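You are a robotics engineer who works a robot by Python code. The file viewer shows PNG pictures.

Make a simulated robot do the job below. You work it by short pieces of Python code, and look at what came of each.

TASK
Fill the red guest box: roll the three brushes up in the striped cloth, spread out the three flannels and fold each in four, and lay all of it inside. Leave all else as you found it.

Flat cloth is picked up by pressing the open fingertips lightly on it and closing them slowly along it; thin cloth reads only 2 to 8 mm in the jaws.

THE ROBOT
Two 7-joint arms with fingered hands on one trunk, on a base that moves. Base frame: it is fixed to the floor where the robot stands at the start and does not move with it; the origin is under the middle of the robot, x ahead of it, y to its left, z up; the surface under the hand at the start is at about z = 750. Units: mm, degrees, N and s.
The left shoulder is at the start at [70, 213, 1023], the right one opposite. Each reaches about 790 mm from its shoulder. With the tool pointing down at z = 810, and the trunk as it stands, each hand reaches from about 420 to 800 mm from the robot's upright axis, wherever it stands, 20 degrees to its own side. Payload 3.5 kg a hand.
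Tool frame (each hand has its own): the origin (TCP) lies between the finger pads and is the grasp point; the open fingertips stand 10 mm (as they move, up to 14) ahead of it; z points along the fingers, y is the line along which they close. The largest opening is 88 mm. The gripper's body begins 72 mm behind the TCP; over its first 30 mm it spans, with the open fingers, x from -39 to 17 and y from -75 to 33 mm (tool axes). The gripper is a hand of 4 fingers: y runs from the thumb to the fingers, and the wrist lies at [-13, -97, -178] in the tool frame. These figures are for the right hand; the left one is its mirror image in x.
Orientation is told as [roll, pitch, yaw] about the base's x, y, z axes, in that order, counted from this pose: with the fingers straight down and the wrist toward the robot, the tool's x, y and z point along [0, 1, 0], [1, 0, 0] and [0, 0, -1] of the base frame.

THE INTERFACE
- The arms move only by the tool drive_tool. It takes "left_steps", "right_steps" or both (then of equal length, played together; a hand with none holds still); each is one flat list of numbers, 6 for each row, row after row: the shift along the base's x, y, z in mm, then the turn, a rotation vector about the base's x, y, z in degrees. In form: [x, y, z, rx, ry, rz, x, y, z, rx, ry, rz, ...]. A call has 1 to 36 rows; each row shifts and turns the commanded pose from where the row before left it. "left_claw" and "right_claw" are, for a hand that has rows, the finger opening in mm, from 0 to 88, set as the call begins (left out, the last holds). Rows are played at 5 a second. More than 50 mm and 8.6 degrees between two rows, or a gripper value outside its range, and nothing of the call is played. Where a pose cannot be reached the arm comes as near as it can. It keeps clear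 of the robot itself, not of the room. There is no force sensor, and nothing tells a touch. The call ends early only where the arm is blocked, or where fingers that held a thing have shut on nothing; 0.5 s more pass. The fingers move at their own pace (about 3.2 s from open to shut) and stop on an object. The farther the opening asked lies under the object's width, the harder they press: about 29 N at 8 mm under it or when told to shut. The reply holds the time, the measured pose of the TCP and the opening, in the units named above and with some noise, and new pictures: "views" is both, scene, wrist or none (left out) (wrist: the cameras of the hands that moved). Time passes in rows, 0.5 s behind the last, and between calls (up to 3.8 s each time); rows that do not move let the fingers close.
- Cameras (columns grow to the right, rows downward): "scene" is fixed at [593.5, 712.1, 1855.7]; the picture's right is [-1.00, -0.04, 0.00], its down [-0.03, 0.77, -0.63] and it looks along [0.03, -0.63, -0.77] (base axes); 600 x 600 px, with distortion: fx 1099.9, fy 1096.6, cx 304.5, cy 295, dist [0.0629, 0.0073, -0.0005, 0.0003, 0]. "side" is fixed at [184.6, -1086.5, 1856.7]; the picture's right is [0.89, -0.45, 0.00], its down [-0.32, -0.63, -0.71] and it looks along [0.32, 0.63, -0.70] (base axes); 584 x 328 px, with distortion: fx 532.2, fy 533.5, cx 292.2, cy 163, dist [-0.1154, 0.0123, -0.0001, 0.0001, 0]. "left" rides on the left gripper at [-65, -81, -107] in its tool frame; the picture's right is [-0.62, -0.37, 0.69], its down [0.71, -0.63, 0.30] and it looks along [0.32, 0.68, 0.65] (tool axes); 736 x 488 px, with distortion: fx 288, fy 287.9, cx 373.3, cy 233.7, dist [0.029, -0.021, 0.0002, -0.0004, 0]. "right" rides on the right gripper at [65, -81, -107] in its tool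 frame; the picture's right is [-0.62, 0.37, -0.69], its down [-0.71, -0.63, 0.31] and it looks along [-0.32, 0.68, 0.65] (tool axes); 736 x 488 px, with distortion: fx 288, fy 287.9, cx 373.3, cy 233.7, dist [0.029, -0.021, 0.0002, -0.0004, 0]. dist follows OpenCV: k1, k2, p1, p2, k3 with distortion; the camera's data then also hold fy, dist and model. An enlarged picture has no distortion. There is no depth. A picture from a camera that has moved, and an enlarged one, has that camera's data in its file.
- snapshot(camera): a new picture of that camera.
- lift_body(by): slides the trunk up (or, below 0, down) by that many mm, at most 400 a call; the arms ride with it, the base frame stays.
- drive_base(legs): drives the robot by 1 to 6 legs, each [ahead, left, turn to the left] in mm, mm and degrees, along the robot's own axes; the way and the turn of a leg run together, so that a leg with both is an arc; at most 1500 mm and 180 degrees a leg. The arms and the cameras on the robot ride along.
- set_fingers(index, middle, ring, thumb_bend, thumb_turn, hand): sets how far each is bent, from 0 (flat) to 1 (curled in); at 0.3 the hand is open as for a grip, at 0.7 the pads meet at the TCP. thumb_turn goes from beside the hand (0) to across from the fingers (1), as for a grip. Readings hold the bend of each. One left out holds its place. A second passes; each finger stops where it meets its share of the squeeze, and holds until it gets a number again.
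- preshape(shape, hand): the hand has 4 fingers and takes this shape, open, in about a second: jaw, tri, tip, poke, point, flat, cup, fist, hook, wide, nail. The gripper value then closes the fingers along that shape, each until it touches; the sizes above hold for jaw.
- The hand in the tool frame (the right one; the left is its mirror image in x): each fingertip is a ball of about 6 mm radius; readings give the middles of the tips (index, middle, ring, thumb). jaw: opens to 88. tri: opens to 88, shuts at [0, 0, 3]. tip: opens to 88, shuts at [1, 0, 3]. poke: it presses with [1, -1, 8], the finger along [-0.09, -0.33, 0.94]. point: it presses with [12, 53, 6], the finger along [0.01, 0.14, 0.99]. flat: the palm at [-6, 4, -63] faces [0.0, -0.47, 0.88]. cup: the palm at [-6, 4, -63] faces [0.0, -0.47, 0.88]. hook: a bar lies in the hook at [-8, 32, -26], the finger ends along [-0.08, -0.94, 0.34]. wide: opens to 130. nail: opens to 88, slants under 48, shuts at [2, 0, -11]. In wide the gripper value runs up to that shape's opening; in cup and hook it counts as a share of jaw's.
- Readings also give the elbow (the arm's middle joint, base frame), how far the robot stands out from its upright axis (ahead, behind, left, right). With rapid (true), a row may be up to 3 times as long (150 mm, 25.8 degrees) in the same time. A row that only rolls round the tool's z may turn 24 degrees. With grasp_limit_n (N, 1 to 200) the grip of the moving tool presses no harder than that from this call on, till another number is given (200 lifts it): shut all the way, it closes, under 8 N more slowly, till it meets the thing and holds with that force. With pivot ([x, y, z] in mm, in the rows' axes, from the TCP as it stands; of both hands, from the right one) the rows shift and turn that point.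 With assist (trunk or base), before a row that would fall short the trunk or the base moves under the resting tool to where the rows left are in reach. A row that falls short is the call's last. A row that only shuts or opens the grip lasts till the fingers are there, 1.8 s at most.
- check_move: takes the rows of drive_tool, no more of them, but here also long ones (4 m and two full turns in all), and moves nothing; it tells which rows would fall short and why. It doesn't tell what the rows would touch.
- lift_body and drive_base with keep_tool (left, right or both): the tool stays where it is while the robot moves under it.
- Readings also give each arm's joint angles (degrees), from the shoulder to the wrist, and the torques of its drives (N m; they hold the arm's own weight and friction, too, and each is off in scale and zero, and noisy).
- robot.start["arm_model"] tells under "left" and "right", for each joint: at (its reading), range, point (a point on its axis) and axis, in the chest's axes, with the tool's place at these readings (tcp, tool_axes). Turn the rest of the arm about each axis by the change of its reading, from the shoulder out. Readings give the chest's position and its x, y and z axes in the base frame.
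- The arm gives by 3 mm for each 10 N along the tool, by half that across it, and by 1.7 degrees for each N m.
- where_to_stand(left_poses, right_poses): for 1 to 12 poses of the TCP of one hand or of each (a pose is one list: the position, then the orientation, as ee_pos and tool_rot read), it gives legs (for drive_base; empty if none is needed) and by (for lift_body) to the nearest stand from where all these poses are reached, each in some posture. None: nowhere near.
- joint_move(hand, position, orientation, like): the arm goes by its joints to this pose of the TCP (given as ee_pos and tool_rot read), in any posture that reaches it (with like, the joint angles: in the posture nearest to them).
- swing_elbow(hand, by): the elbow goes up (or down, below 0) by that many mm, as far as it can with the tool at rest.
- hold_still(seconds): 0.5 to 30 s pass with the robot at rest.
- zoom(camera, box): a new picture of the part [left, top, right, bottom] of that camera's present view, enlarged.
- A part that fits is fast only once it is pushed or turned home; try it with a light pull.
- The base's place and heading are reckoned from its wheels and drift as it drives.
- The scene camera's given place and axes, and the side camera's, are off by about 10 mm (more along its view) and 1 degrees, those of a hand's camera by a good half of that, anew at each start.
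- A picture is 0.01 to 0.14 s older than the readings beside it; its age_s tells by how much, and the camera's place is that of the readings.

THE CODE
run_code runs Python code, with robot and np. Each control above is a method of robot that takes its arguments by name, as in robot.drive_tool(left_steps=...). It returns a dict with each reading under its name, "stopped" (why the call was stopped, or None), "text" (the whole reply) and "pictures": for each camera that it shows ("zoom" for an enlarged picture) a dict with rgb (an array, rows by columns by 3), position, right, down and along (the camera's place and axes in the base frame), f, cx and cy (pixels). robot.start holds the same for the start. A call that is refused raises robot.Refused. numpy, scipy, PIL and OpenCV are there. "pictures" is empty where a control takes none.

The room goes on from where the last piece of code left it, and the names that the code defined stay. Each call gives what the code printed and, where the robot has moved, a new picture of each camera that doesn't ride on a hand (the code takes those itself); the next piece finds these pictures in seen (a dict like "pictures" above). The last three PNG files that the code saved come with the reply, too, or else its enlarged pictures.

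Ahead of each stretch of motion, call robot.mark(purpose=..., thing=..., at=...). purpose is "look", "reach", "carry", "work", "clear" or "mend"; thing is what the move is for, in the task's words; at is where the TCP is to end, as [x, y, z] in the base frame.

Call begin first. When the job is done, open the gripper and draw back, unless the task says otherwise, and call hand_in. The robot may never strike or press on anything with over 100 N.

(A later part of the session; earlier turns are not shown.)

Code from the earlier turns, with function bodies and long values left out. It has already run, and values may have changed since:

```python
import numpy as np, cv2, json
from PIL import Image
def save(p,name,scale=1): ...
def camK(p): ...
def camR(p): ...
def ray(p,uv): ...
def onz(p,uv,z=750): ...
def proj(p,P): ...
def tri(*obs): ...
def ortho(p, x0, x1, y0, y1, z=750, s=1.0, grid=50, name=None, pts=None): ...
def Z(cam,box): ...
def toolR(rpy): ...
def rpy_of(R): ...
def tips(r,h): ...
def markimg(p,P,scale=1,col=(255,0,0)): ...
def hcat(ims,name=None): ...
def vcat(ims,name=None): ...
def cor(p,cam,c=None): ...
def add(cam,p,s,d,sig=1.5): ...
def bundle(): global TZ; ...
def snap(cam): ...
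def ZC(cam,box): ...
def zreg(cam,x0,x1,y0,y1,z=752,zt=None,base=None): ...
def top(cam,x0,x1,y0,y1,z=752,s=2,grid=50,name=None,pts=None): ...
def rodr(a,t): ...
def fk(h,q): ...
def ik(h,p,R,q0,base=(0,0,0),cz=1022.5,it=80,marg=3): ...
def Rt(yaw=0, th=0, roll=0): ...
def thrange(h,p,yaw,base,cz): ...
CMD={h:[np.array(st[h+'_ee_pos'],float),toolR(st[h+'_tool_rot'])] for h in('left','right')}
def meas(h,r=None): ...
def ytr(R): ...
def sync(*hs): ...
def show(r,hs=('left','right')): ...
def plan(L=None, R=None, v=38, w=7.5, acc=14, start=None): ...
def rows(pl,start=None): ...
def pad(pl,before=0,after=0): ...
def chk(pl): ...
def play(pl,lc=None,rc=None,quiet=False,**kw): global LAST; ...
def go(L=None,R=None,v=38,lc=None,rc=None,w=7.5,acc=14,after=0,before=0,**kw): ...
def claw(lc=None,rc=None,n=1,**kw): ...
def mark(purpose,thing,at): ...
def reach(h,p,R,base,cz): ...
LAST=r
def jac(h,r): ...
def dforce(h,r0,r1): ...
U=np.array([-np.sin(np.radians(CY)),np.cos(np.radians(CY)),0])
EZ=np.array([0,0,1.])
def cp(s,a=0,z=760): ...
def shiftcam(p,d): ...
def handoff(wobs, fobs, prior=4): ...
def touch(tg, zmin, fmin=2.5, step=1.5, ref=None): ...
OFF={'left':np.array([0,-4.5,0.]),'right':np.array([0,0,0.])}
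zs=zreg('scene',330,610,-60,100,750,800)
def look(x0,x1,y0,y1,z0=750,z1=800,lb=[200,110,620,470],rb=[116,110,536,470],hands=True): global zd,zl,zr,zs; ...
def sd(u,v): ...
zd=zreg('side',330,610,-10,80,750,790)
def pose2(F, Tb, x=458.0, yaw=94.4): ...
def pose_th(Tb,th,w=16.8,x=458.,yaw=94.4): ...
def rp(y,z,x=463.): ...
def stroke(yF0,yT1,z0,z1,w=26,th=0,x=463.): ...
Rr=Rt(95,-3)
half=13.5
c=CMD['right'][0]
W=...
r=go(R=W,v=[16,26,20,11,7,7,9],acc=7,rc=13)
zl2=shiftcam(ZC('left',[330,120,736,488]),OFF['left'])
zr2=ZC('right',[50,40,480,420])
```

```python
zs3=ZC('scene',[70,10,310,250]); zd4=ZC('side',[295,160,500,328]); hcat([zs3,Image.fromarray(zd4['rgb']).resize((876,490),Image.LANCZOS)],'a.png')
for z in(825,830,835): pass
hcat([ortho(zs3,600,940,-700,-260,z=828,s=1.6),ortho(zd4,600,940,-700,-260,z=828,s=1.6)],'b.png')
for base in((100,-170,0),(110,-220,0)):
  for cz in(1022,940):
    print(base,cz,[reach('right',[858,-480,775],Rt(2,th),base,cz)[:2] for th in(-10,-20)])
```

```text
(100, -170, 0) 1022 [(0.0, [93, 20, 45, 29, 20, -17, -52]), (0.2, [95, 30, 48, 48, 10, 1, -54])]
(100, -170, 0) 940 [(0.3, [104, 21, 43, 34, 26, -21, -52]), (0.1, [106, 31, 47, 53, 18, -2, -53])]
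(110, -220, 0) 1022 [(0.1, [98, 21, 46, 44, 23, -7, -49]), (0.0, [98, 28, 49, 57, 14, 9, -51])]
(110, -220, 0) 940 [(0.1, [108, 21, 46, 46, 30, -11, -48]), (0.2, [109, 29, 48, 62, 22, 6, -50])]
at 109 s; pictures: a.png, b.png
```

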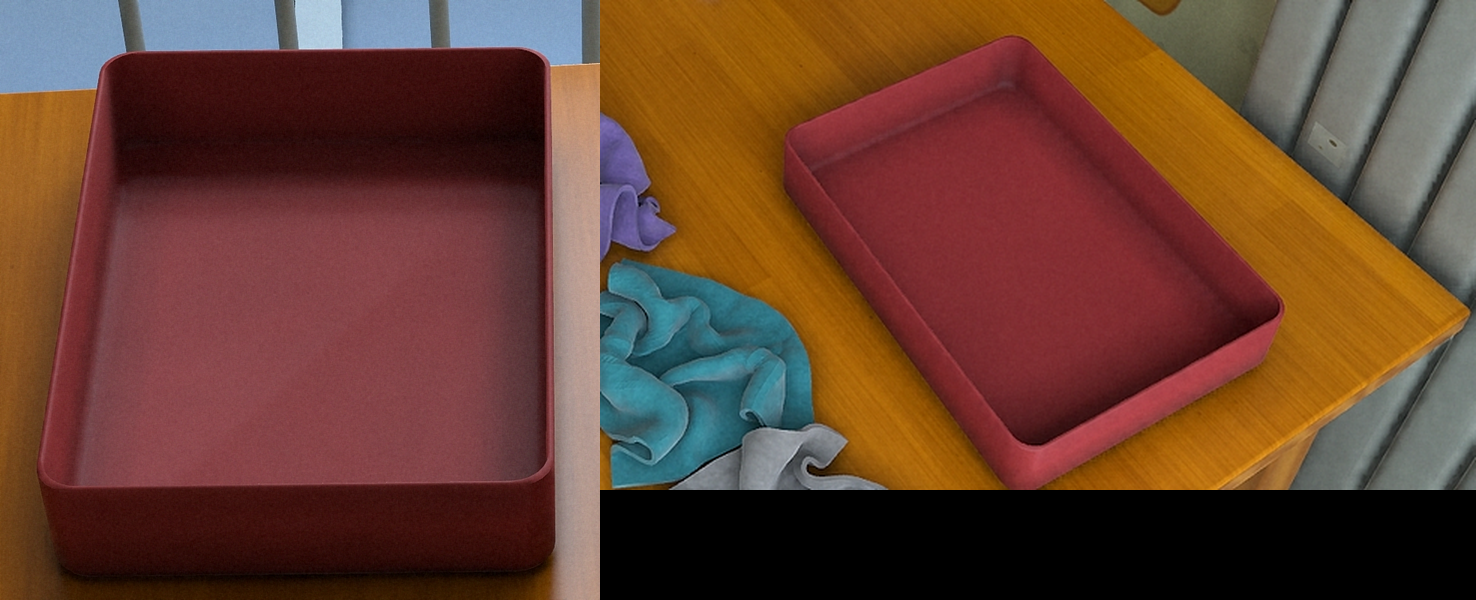

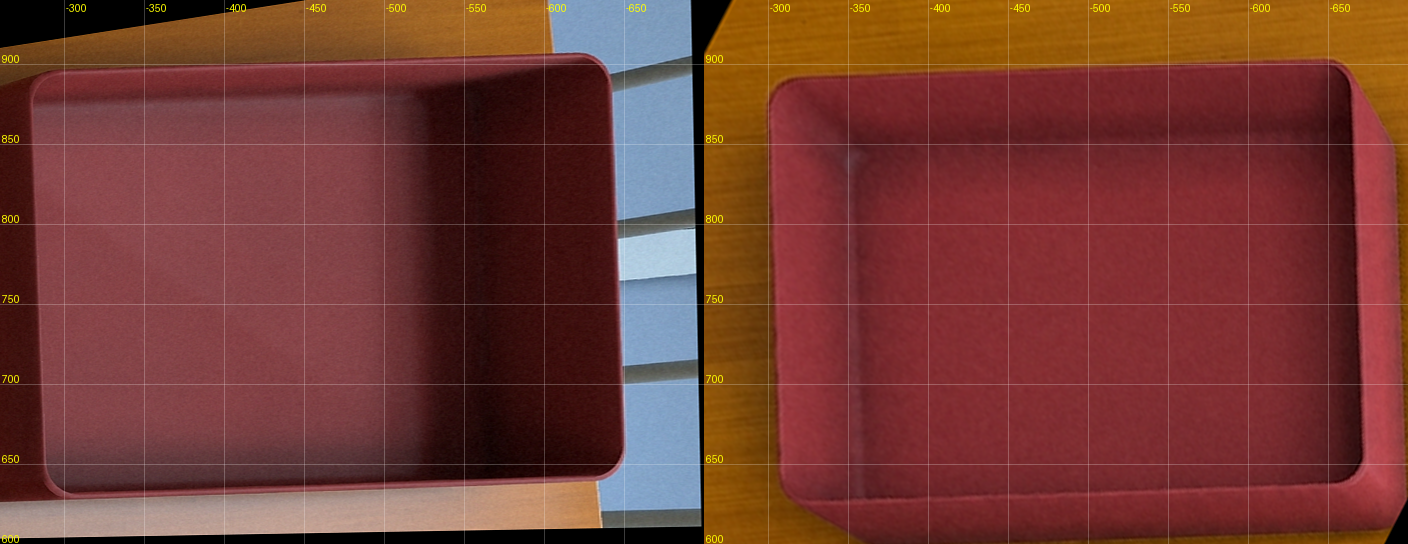

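```python
c=CMD['right'][0]; gO=np.array([444.,208,761.5]); Rr=Rt(97)
mark('reach','rolled striped cloth',gO)
pl=plan(R=[(c+[0,-1,14],None),(gO+[0,1,32],Rr),(gO+[0,0,22],Rr),(gO,Rr)],v=[7,5,5,8],acc=5); print(len(pl['right']))
r0=play(pl,rc=78); print(tips(r0,'right').round(1))
zr2=ZC('right',[50,40,480,460]); save(zr2,'a.png')
```

```text
11
t 112.5 stopped: None base [79.7, -0.9, 0.1] chest [82.7, 1.4, 1022.4]
  right [444.  208.3 761.7] ytr [97.   0.  -0.1] err [0.  0.3 0.2] w 80.3 q [110, -12, 59, 88, 17, -13, -75]
[[433.7 252.8 757.7]
 [448.1 254.8 758.8]
 [462.5 255.9 761.7]
 [449.  163.4 758.8]]
at 113 s; pictures: scene, side, a.png
```

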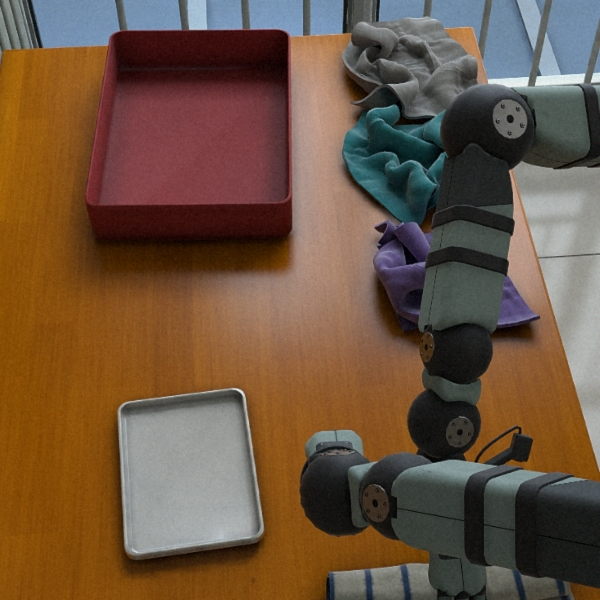

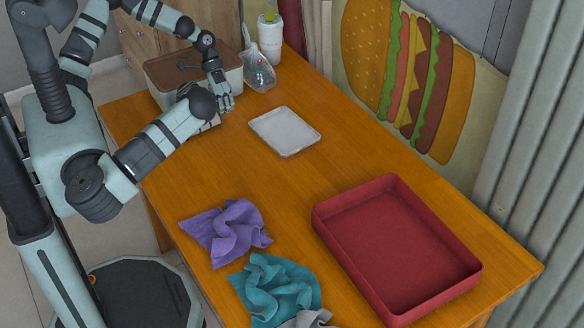

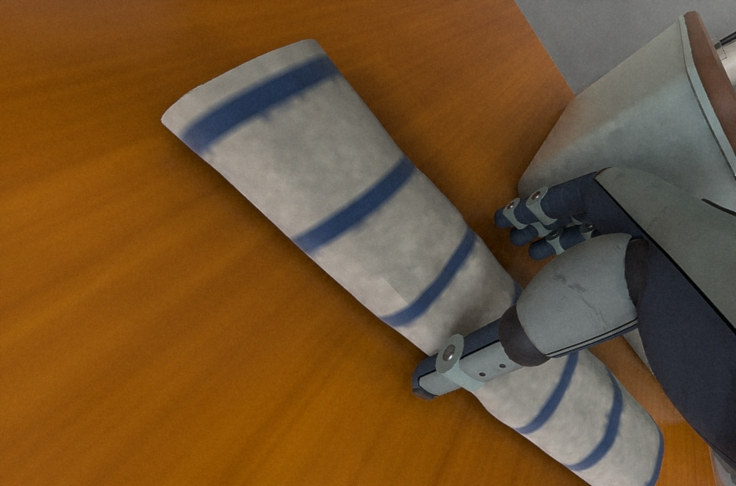

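```python
g=gO+[0,-2,-1]
r=play({'right':[(gO+(g-gO)*min(1,(k+1)/5),Rr) for k in range(12)]},rc=0,grasp_limit_n=9); print(tips(r,'right').round(1),r['right_bend'])
zr2=ZC('right',[50,40,480,460]); zl2=ZC('left',[330,120,736,488]); hcat([zl2,zr2],'a.png')
```

```text
t 118.8 stopped: None base [79.7, -0.9, 0.1] chest [81.7, 1.2, 1022.6]
  right [444.6 208.6 767.2] ytr [96.9 -0.4 -0.2] err [0.6 2.6 6.7] w 17.4 q [110, -12, 59, 89, 17, -13, -74]
[[438.2 216.  762.9]
 [452.8 217.5 763.3]
 [466.6 217.  767.8]
 [448.6 174.7 763.8]] [0.63, 0.68, 0.71, 0.53, 1.0]
at 119 s; pictures: scene, side, a.png
```

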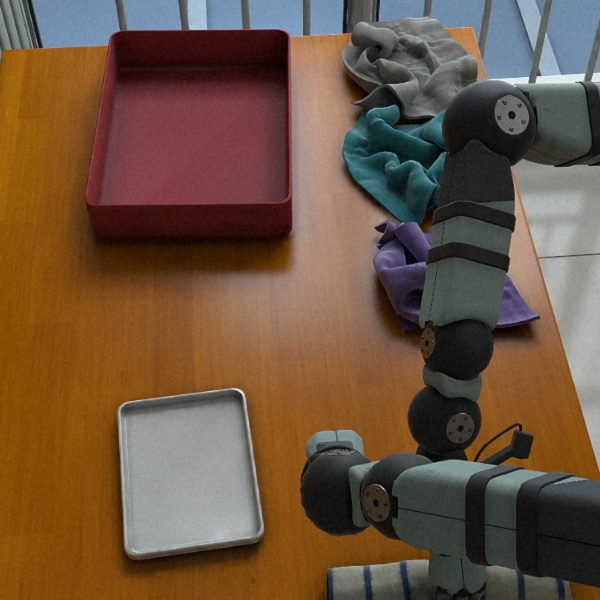

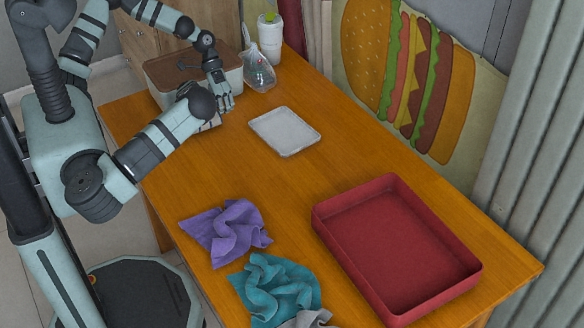

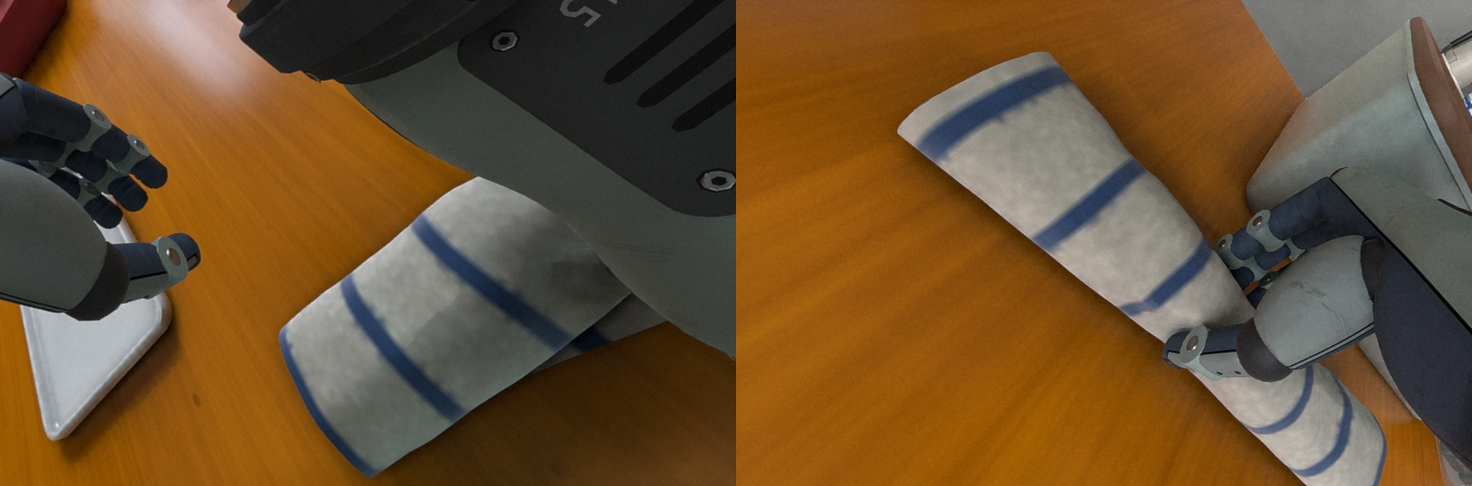

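```python
print(dforce('right',r0,LAST),r0['right_joint torques'],LAST['right_joint torques'])
za=ZC('right',[250,190,410,340]); zb=zreg('scene',400,520,160,215,750,790); hcat([za,zb],'a.png')
hcat([top('left',300,620,110,310,z=760,s=2.2),top('right',300,620,110,310,z=760,s=2.2),top('scene',300,620,110,310,z=760,s=2.2)],'b.png')
```

```text
[ 0.4  2.4 11.8] [13.19, 2.26, 5.62, -2.48, -0.9, -0.07, -0.02] [10.21, 1.3, 0.84, 0.12, 1.13, -0.49, -0.2]
at 119 s; pictures: a.png, b.png
```

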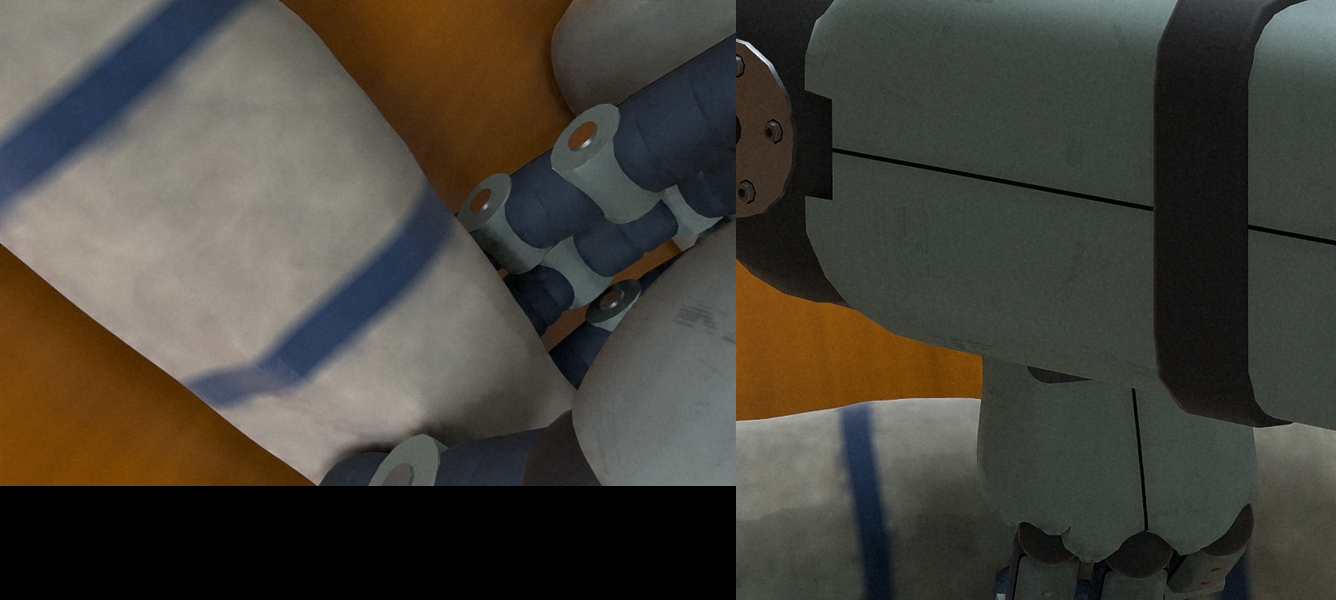

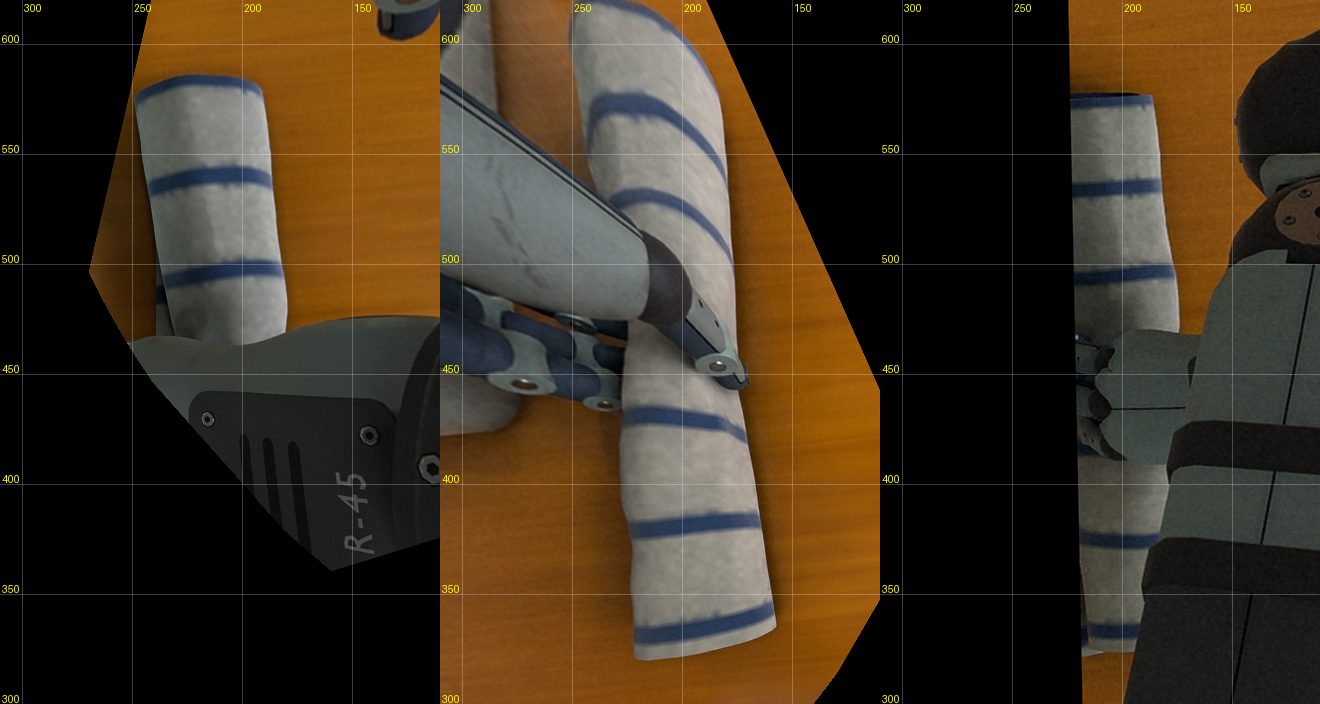

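```python
c=CMD['right'][0]
mark('carry','rolled striped cloth',[850,-480,770])
pl=plan(R=[(c+[0,0,18],None),(c+[4,-25,55],Rt(95,-3))],L=[([565,152,865],None),([575,160,915],None)],v=[7,14],acc=5)
r=play(pl); print(tips(r,'right').round(1),r['right_bend'])
zr2=ZC('right',[50,40,520,480]); zl2=ZC('left',[300,60,736,488]); hcat([zl2,zr2],'a.png')
look(310,600,120,215,750,830,hands=False)
```

```text
t 121.3 stopped: None base [79.7, -0.9, 0.1] chest [82.6, 1.1, 1022.5]
  left [575.4 159.8 914. ] ytr [-85.7  -0.2   0. ] err [ 0.4 -0.2 -1. ] w 22.0 q [142, 34, 28, 96, 9, -50, -90]
  right [447.4 181.7 816.3] ytr [95.1 -2.9  0.1] err [-0.6  0.7  0.8] w 0.0 q [116, -3, 62, 98, 17, -14, -72]
[[441.4 177.5 814.4]
 [455.6 180.3 812.4]
 [469.7 189.4 817. ]
 [447.8 168.3 813.1]] [0.72, 0.72, 0.71, 0.61, 1.0]
at 122 s; pictures: scene, side, a.png, b.png
```

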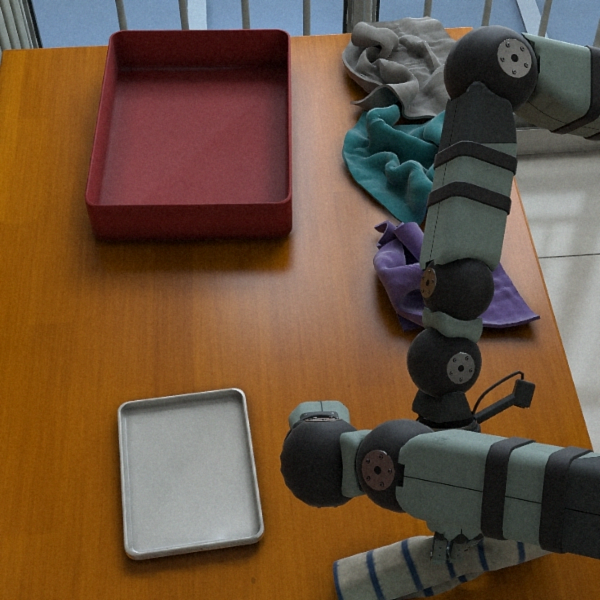

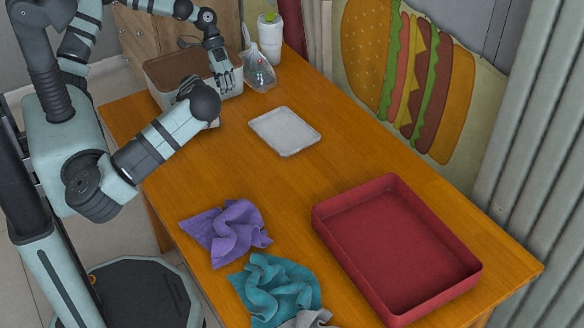

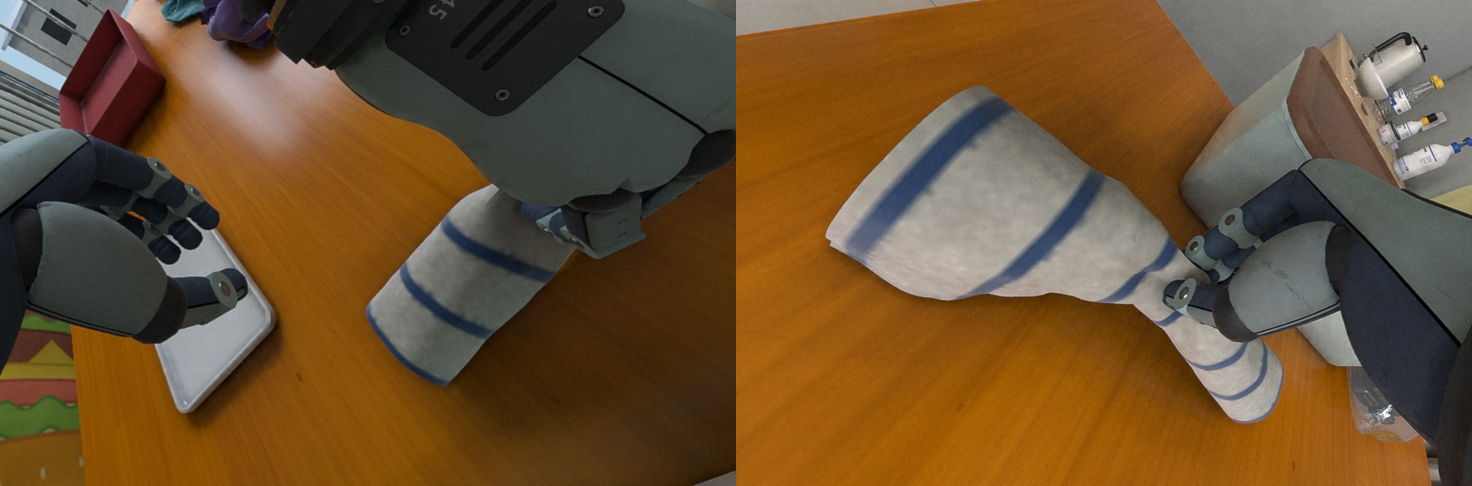

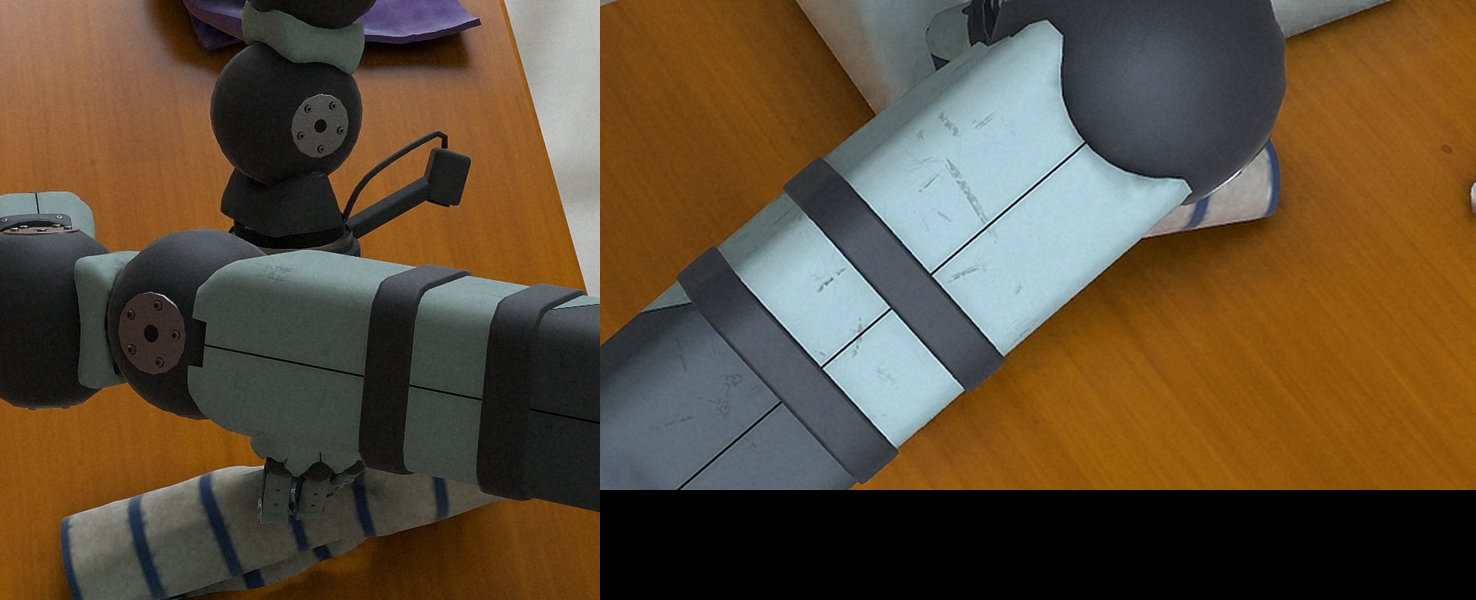

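```python
zl2s=shiftcam(zl2,OFF['left'])
print('far rear',tri((zs,(62,519)),(zd,sd(1272,214)),(zl2s,(368,311))))
print('far rear',tri((zs,(62,519)),(zd,sd(1272,214))))
za=zreg('scene',400,600,170,215,750,820); zb=ZC('right',[60,60,330,330]); hcat([za,zb],'a.png')
print(LAST['right_joint torques'])
```

```text
far rear (array([568.41005244, 178.91689942, 755.76507032]), [2.5, 6.4, 4.7])
far rear (array([566.07541654, 177.62958818, 755.15979233]), [4.1, 4.1])
[13.31, 3.05, 5.75, -2.74, -1.17, 0.12, -0.07]
at 122 s; pictures: a.png
```

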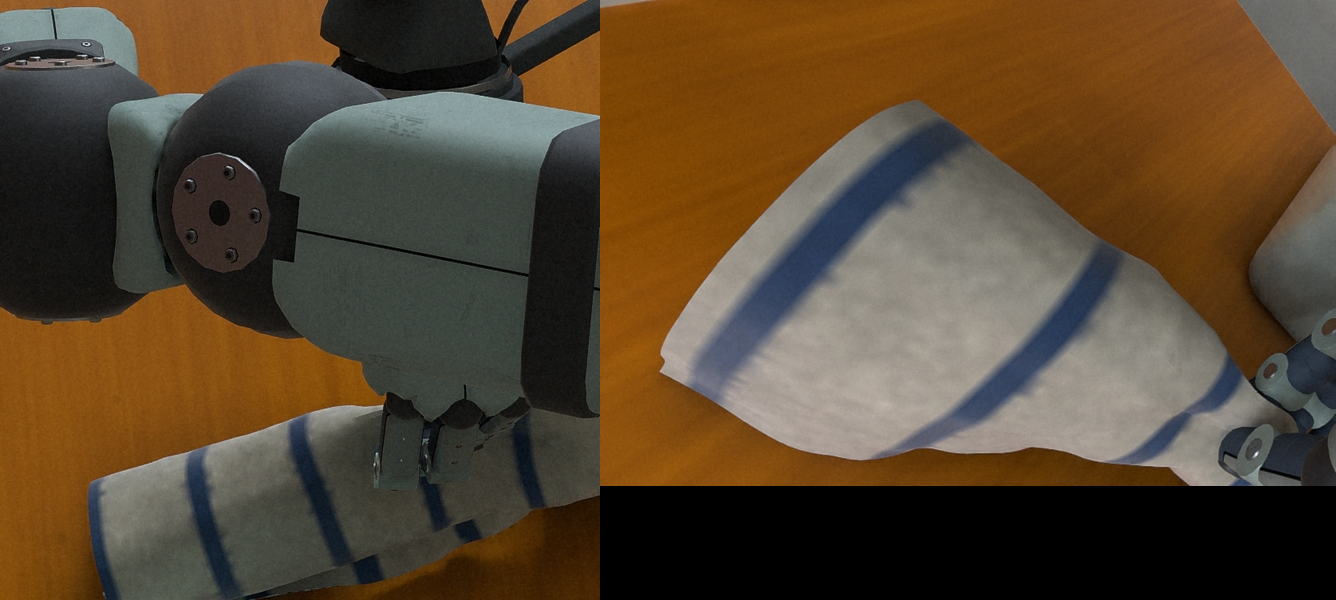

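```python
mark('mend','rolled striped cloth',[440,218,775])
r=go(R=[([443,178,792],Rt(97,0)),([443,182,778],None),([440,218,775],Rt(97,6))],v=[12,9,8],acc=5)
r=claw(rc=30,n=1,quiet=True)
r=go(R=[([442,214,790],Rt(97,2)),([448,200,800],Rt(97,0))],v=8,acc=5,rc=80,after=3)
zr2=ZC('right',[50,40,520,480]); zl2=ZC('left',[300,60,736,488]); hcat([zl2,zr2],'a.png')
hcat([top('left',300,620,110,310,z=760,s=2.2),top('right',300,620,110,310,z=760,s=2.2),top('scene',300,620,110,310,z=760,s=2.2)],'b.png')
```

```text
t 124.4 stopped: None base [79.7, -0.9, 0.1] chest [82.6, 1.3, 1022.9]
  right [440.1 218.2 775.5] ytr [96.9  6.1  0.1] err [0.1 0.2 0.5] w 0.0 q [114, -18, 61, 84, 23, -19, -71]
t 127.9 stopped: None base [79.7, -0.9, 0.1] chest [82.6, 1.2, 1022.9]
  right [447.7 200.3 801. ] ytr [96.9  0.1 -0.1] err [-0.3  0.3  1. ] w 79.8 q [115, -9, 62, 91, 18, -16, -72]
at 128 s; pictures: scene, side, a.png, b.png
```

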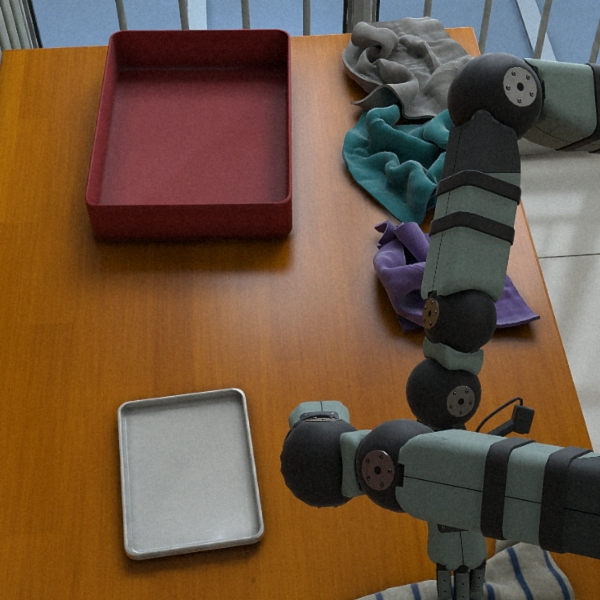

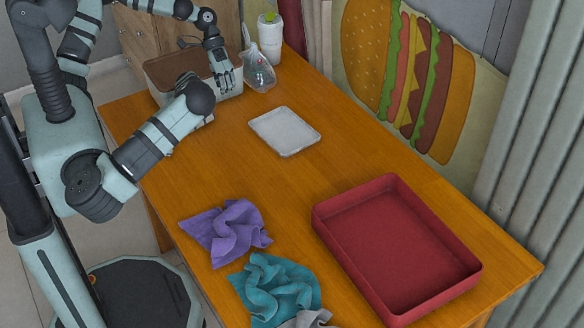

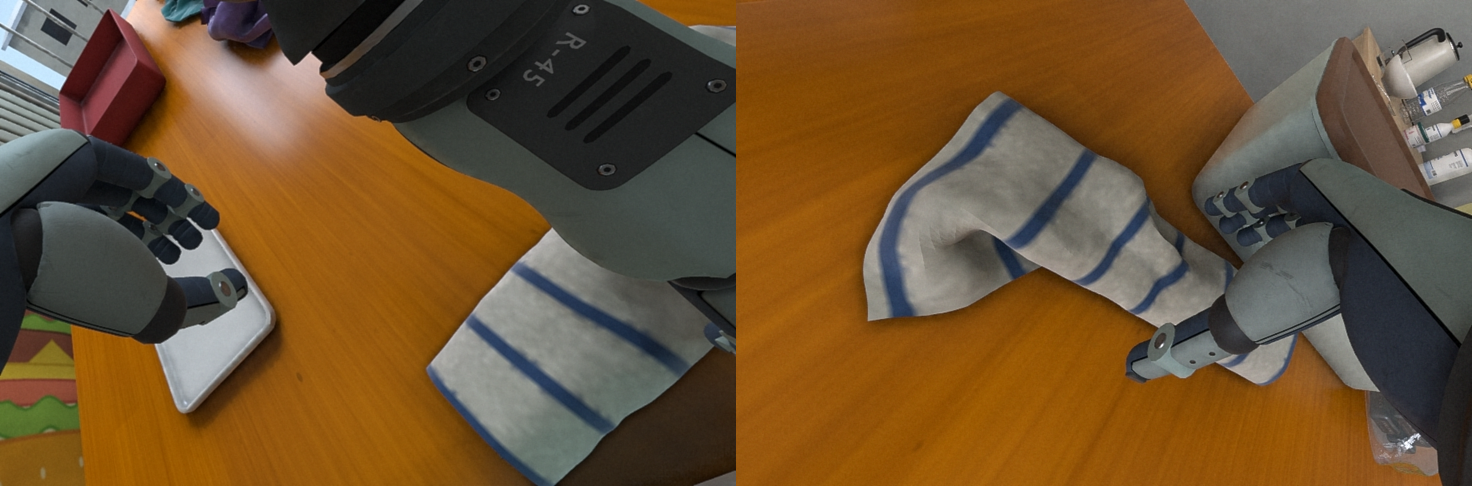

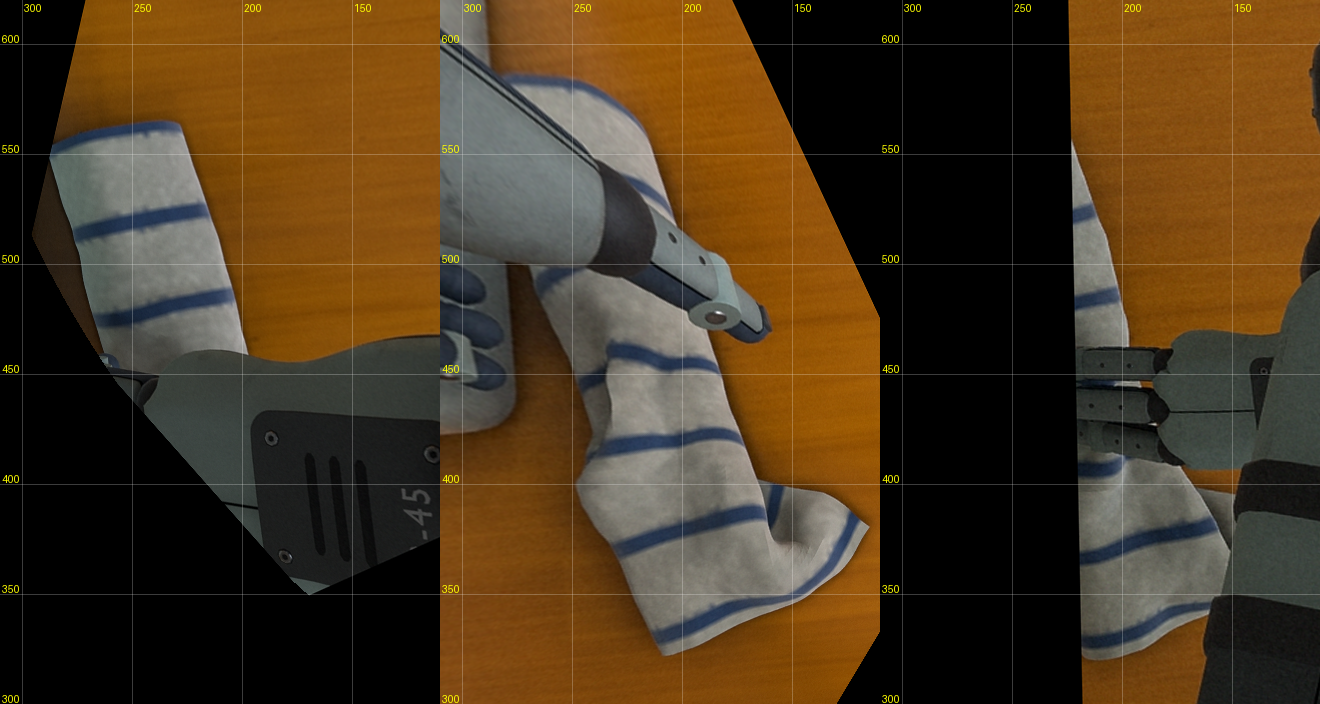

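```python
za=ZC('left',[530,270,736,488]); zb=ZC('right',[100,90,440,400]); hcat([za,zb],'a.png')
save(snap('left'),'b.png',1.5)
```

```text
at 128 s; pictures: a.png, b.png
```

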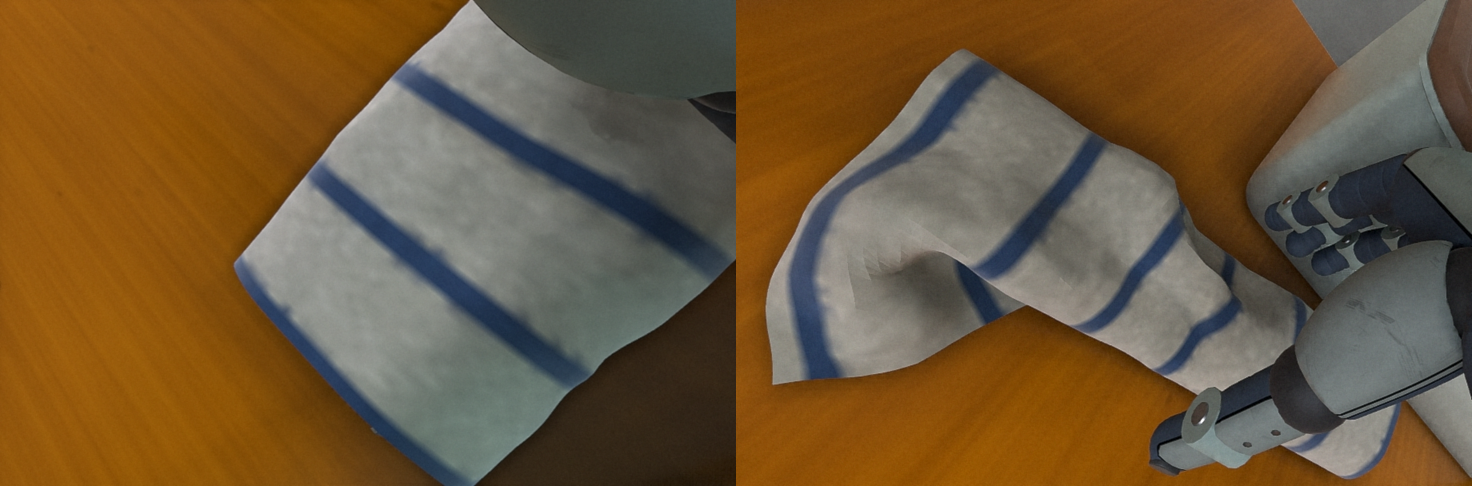

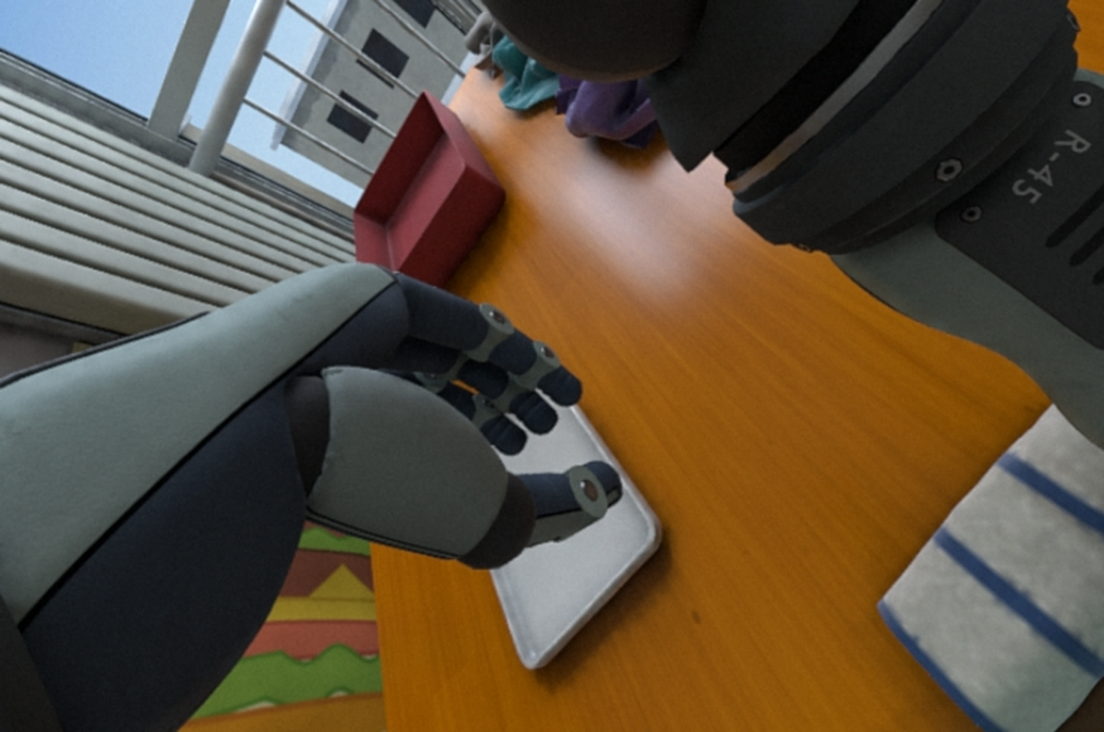

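```python
def touch2(hs,zmin,lag=1.3,step=1.5):
    for k in range(8):
        e={h:LAST[h+'_ee_pos'][2]-CMD[h][0][2] for h in hs}; print({h:(round(float(CMD[h][0][2]),1),round(float(e[h]),1)) for h in hs})
        todo={h:[(CMD[h][0]-[0,0,step],CMD[h][1])] for h in hs if e[h]<lag and CMD[h][0][2]-step>=zmin}
        if not todo:break
        play(todo,quiet=True)
gO=np.array([451.,213,757.5]); Rr=Rt(106); r0=LAST
mark('mend','rolled striped cloth',gO)
r=go(R=[(gO+[0,0,28],Rr),(gO,Rr)],v=[12,9],acc=6); touch2(['right'],752,lag=1.6); print(dforce('right',r0,LAST))
zr2=ZC('right',[150,120,480,430]); save(zr2,'a.png')
```

```text
t 129.8 stopped: None base [79.7, -0.9, 0.1] chest [82.6, 1.5, 1023.0]
  right [451.  213.  757.9] ytr [1.06e+02 0.00e+00 1.00e-01] err [0.  0.  0.4] w 79.8 q [108, -14, 58, 81, 16, -23, -83]
{'right': (757.5, 0.4)}
{'right': (756.0, 0.9)}
{'right': (754.5, 2.1)}
[ 1.6 -1.   4.7]
at 131 s; pictures: scene, side, a.png
```

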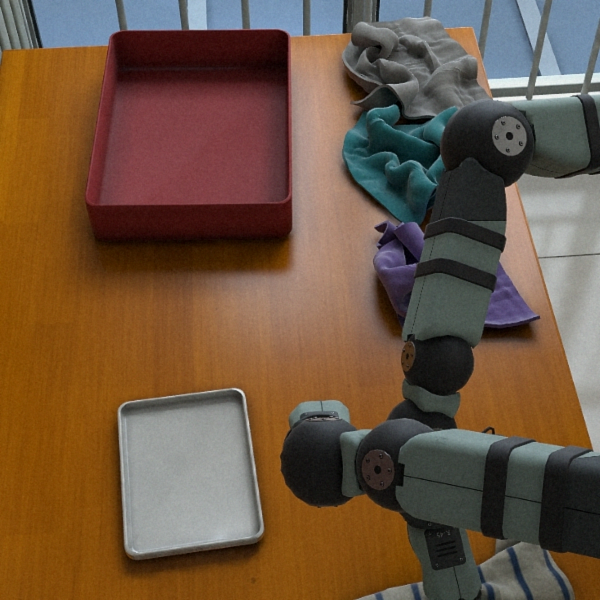

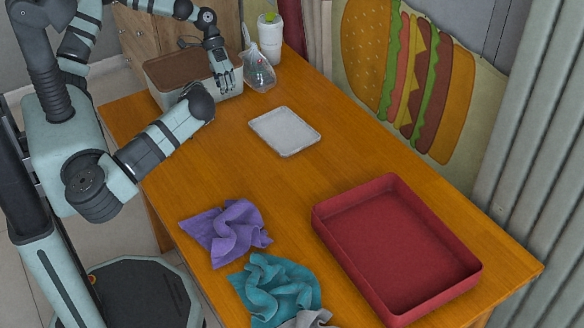

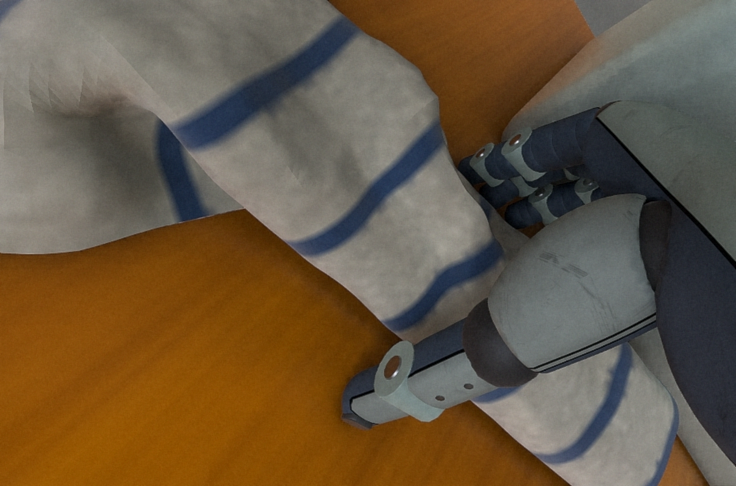

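```python
g=CMD['right'][0]+[0,0,.7]
r=play({'right':[(g,Rr)]*10},rc=18,grasp_limit_n=9); print(tips(r,'right').round(1),r['right_bend'],dforce('right',r0,r))
zr2=ZC('right',[150,120,480,430]); zl2=ZC('left',[500,250,736,488]); hcat([zl2,zr2],'a.png')
```

```text
t 134.5 stopped: None base [79.7, -0.9, 0.1] chest [82.3, 1.5, 1023.0]
  right [450.8 214.1 757.6] ytr [ 1.06e+02 -1.00e-01  1.00e-01] err [-0.2  1.1  2.4] w 14.5 q [108, -14, 57, 81, 15, -23, -83]
[[442.6 223.1 755.3]
 [457.1 224.5 753.8]
 [472.8 226.3 756.4]
 [455.4 197.4 755.5]] [0.65, 0.68, 0.7, 0.6, 1.0] [0.7 0.9 4.1]
at 135 s; pictures: scene, side, a.png
```

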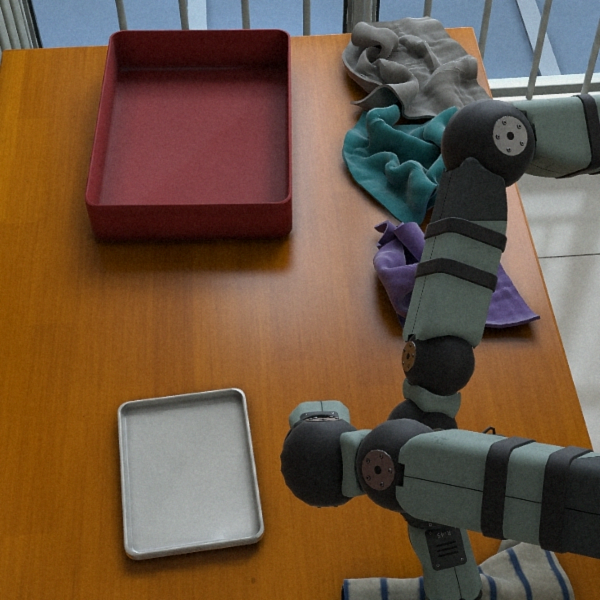

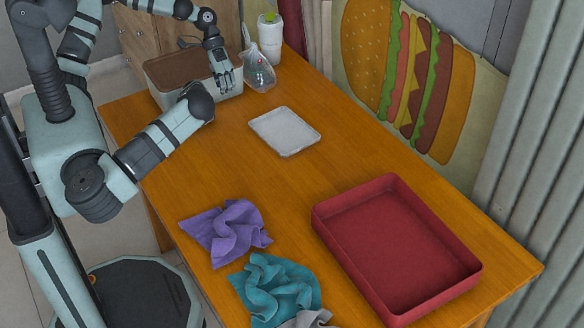

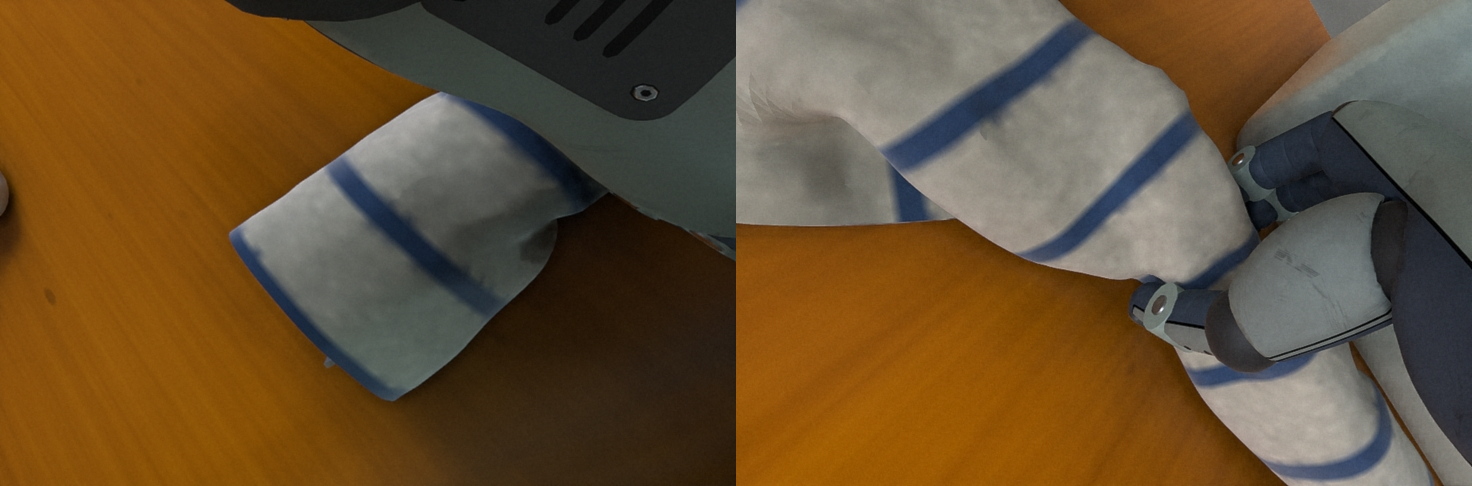

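```python
r=claw(rc=0,n=1,grasp_limit_n=9); print(r['right_bend'])
c=CMD['right'][0]
mark('carry','rolled striped cloth',[850,-480,770])
r=go(R=[(c+[0,-3,20],None),(c+[8,-70,75],Rt(98,0))],v=[7,16],acc=5); print(r['right_bend'])
zr2=ZC('right',[50,40,520,480]); zl2=ZC('left',[300,60,736,488]); hcat([zl2,zr2],'a.png')
look(310,600,90,200,750,850,hands=False)
```

```text
t 135.6 stopped: None base [79.7, -0.9, 0.1] chest [82.3, 1.3, 1023.0]
  right [451.  213.6 757.6] ytr [1.06e+02 0.00e+00 1.00e-01] err [0.  0.6 2.4] w 10.7 q [108, -14, 57, 81, 15, -23, -83]
[0.66, 0.7, 0.7, 0.61, 1.0]
t 138.5 stopped: None base [79.7, -0.9, 0.1] chest [82.7, 1.1, 1023.0]
  right [458.9 143.2 831.2] ytr [98.1 -0.1  0.2] err [-0.1  0.2  1. ] w 8.4 q [120, 2, 61, 99, 18, -20, -75]
[0.65, 0.7, 0.71, 0.62, 1.0]
at 140 s; pictures: scene, side, a.png, b.png
```

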